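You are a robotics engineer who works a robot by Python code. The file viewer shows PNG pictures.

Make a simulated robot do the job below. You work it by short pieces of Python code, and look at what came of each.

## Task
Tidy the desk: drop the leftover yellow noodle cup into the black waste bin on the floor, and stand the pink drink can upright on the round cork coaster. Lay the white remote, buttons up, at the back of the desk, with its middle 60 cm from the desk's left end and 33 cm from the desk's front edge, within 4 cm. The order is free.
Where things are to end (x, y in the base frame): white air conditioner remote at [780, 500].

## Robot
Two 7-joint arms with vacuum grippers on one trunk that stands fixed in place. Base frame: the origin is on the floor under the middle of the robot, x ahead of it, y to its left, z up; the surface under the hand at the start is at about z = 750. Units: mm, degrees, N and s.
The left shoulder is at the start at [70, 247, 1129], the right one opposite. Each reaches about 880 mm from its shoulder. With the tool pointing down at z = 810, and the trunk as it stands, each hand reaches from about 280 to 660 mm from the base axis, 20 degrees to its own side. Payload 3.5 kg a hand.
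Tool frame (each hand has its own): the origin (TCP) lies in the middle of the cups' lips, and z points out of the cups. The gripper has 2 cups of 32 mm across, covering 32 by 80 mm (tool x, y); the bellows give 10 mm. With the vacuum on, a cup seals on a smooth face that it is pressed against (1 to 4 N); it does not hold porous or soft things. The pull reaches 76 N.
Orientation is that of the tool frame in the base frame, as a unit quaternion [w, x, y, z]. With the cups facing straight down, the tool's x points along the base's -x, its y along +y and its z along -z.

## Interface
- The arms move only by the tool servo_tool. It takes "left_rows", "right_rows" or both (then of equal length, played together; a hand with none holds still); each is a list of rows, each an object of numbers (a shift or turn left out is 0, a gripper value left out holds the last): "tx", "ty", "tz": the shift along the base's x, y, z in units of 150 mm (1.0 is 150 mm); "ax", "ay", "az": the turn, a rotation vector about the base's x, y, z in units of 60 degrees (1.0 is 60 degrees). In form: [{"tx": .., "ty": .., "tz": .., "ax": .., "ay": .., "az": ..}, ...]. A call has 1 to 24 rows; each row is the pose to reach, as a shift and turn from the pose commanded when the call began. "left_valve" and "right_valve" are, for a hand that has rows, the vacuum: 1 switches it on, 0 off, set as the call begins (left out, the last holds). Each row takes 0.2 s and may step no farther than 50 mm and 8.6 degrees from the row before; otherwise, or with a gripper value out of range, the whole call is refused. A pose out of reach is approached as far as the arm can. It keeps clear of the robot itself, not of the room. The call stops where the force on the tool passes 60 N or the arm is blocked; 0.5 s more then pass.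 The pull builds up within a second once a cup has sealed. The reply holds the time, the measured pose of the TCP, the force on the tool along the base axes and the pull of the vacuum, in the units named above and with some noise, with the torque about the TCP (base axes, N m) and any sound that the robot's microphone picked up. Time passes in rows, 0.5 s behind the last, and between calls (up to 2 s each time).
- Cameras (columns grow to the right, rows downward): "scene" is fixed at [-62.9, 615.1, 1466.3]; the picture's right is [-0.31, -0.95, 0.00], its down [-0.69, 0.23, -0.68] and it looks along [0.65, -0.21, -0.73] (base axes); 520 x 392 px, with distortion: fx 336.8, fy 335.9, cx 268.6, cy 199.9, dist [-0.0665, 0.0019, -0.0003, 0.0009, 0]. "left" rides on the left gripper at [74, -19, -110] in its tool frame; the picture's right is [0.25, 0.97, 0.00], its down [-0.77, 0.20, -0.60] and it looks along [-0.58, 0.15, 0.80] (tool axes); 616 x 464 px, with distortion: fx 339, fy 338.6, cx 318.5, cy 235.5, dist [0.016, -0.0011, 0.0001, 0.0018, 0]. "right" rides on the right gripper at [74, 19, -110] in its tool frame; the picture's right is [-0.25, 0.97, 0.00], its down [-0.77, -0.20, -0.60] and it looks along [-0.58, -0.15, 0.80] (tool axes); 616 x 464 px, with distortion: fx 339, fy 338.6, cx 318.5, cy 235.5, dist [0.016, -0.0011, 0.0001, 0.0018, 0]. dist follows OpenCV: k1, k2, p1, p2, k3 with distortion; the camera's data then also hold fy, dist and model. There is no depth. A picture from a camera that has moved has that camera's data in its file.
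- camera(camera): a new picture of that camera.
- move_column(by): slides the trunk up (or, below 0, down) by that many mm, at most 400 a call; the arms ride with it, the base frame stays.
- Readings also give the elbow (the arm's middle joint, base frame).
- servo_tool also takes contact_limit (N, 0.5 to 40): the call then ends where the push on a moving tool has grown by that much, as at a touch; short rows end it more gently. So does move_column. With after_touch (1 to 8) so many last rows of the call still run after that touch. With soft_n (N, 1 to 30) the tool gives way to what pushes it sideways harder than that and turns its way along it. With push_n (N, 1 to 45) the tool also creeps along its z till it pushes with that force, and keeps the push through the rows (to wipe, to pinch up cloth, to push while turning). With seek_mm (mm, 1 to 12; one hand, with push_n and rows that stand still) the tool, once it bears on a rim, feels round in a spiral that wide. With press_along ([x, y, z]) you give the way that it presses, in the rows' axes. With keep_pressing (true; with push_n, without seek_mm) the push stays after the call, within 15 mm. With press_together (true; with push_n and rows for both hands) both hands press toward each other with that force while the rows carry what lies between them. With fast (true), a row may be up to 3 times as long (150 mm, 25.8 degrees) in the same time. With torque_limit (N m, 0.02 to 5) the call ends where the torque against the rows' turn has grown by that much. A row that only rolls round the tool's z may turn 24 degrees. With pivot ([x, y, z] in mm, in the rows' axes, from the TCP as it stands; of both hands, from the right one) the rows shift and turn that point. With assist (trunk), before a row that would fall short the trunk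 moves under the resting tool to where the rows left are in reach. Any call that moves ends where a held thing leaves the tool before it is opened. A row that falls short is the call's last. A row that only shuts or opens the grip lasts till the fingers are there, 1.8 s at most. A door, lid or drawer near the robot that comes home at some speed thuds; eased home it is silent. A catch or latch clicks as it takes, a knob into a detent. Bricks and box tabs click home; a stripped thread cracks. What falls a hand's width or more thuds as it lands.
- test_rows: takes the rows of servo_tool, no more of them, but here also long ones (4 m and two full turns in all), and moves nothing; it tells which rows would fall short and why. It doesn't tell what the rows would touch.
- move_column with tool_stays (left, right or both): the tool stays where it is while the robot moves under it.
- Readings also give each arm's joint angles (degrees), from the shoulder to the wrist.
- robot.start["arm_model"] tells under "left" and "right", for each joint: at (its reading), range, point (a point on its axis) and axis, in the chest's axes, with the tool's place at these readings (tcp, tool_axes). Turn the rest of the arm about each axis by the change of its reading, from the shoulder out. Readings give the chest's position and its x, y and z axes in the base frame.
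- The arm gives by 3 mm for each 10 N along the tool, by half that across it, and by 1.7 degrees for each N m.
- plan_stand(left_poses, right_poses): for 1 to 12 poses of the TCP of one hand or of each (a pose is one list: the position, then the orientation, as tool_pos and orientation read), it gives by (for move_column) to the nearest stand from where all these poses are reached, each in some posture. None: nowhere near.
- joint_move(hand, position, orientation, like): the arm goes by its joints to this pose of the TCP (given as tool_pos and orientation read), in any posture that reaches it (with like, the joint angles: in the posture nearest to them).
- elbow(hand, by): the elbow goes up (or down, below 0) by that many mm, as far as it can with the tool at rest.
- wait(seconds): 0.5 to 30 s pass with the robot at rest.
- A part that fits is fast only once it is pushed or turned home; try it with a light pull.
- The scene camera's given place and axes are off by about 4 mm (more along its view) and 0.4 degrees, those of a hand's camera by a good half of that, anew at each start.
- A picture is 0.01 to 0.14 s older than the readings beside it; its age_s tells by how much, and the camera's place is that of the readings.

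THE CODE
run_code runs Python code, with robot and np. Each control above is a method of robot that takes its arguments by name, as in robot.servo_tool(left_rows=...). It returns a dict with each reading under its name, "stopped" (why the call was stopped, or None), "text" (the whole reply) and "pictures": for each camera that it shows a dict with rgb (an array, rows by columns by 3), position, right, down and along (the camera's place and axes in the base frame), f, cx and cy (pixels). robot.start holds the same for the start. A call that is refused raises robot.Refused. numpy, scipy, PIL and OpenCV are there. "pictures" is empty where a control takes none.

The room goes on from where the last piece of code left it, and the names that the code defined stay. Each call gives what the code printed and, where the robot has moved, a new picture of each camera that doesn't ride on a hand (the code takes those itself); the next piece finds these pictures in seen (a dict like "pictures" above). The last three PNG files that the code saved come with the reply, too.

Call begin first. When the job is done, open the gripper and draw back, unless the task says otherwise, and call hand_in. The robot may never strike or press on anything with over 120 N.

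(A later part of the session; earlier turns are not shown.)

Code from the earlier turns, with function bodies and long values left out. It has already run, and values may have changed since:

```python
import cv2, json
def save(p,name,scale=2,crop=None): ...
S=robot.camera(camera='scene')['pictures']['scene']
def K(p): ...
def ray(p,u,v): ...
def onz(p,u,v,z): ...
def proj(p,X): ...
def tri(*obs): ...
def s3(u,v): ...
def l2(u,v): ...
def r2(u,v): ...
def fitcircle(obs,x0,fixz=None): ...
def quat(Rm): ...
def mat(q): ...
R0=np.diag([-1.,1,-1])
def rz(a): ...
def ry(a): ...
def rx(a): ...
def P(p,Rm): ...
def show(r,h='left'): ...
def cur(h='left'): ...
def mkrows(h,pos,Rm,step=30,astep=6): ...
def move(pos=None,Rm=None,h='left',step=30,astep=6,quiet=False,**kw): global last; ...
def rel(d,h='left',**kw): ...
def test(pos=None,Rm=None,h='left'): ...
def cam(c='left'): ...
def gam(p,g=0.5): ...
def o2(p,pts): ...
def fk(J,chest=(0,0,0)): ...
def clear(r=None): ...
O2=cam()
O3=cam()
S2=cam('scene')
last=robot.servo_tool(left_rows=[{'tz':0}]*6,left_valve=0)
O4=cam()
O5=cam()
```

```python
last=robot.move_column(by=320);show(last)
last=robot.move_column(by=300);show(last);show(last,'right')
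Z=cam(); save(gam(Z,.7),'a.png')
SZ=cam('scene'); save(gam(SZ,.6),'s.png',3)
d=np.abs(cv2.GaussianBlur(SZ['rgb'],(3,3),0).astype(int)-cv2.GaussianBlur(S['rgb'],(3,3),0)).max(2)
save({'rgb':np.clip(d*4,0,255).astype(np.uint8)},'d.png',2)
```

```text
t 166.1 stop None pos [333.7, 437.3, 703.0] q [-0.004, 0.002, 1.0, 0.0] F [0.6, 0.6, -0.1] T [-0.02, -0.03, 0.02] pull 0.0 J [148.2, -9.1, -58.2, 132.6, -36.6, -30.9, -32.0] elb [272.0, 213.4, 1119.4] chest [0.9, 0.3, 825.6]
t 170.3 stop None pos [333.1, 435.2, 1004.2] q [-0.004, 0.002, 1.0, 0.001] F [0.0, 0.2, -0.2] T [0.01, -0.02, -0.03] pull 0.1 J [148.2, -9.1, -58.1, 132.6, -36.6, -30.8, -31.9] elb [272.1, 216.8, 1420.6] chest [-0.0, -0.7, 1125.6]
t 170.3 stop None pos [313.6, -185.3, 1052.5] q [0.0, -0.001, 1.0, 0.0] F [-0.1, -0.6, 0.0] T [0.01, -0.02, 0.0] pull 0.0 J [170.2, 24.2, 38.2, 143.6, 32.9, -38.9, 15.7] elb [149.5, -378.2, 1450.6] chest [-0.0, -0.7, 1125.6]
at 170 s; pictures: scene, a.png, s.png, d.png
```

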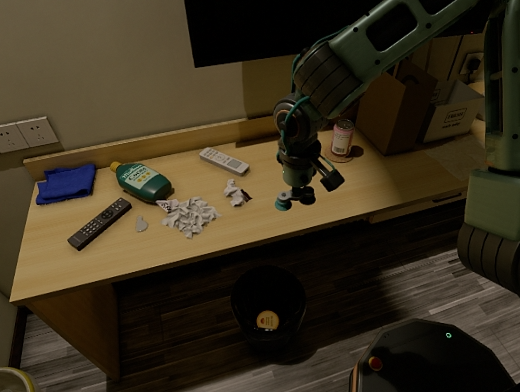

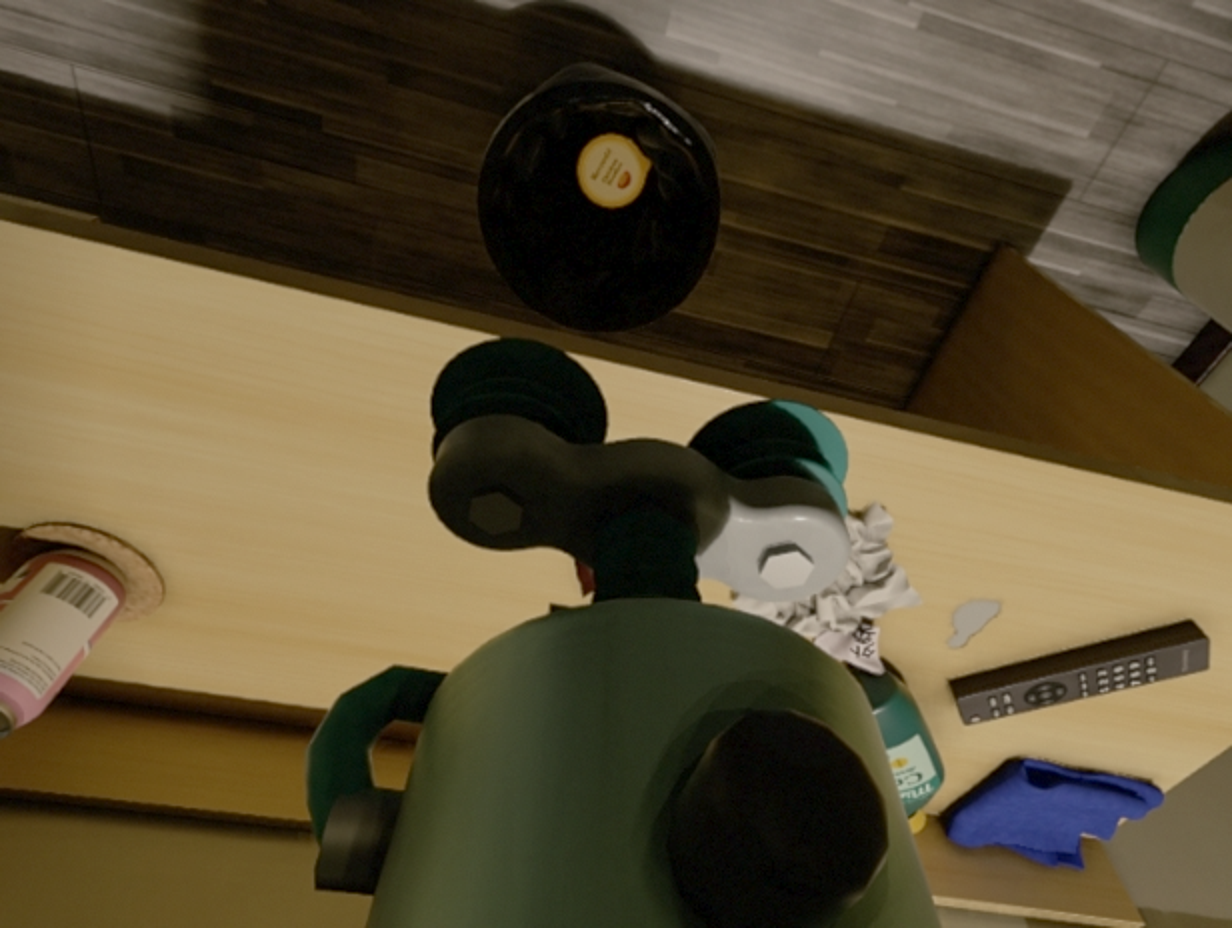

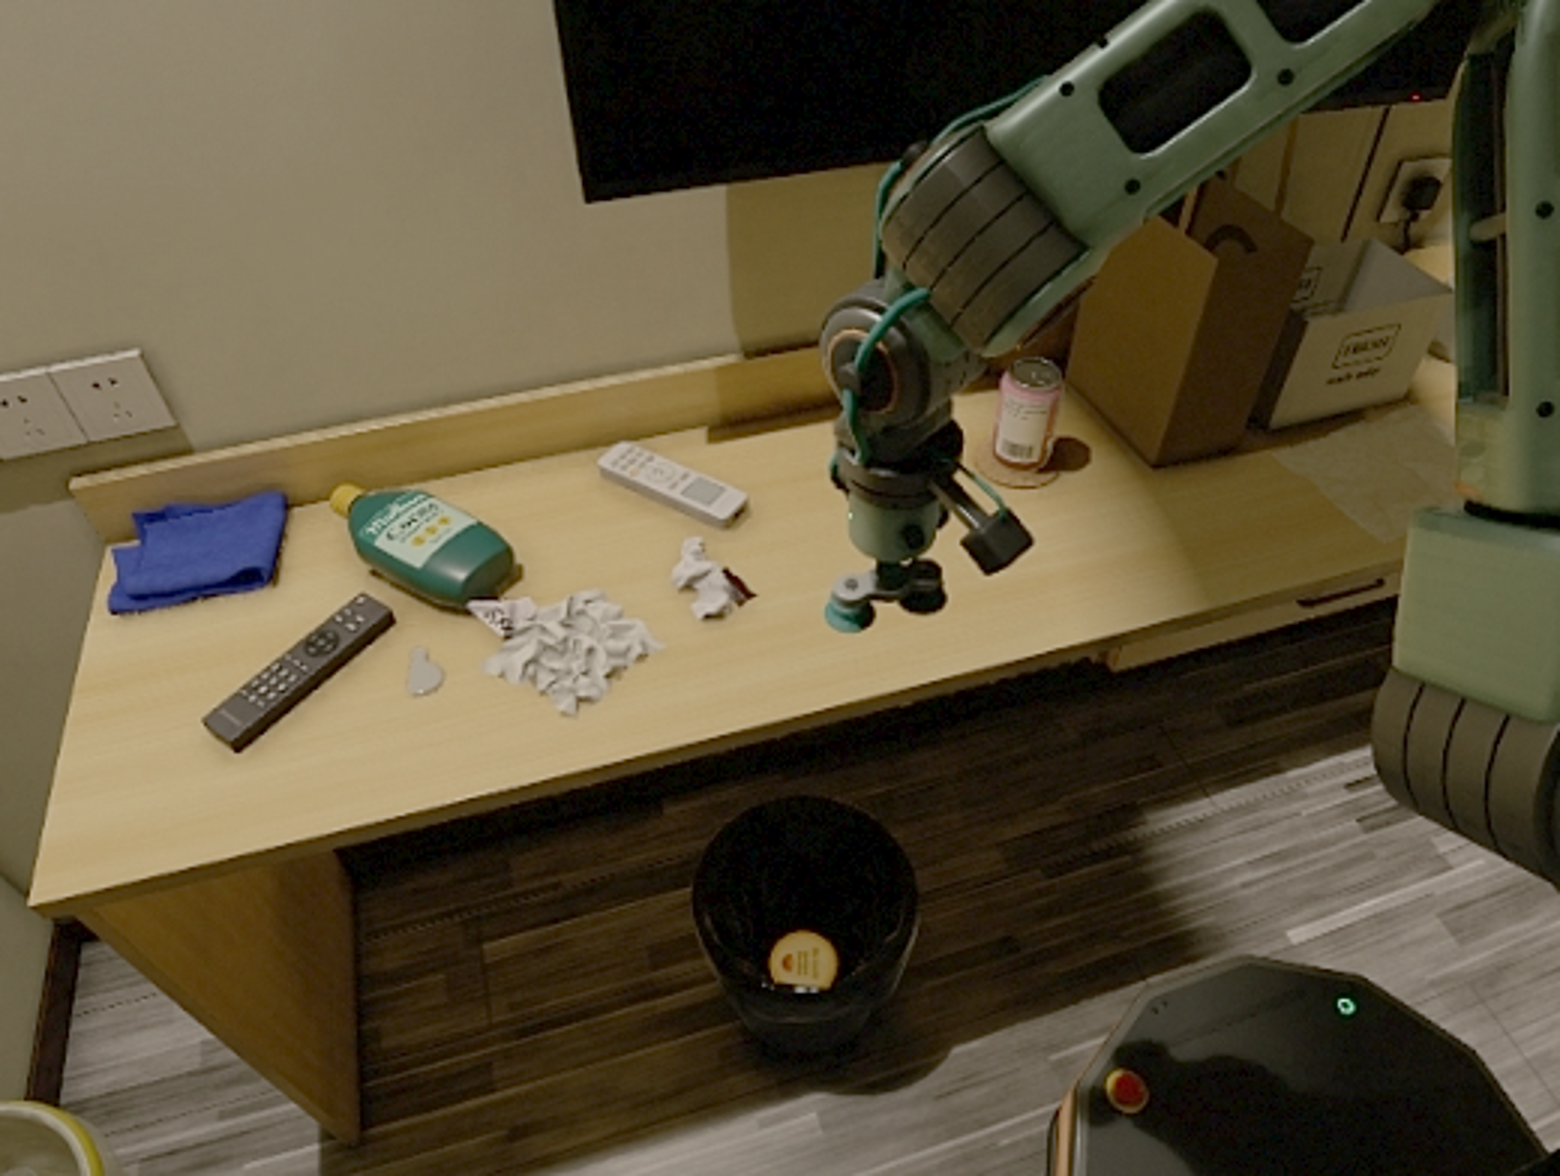

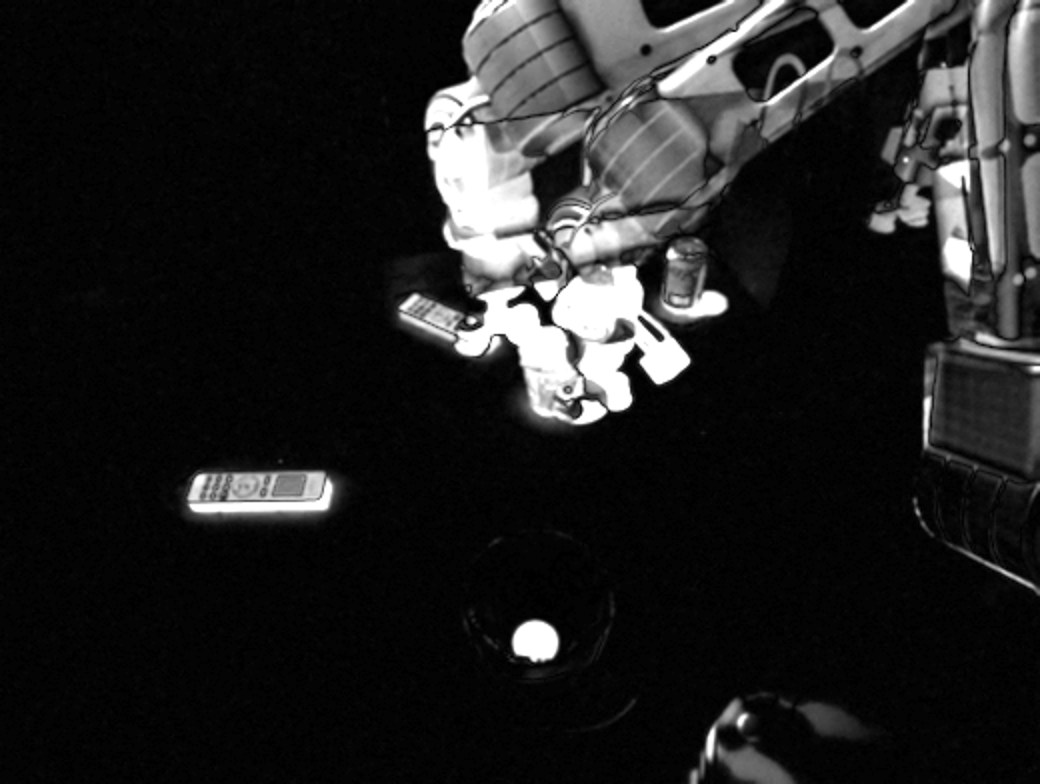

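Request:
hand_in()

```text
Handed in.
```

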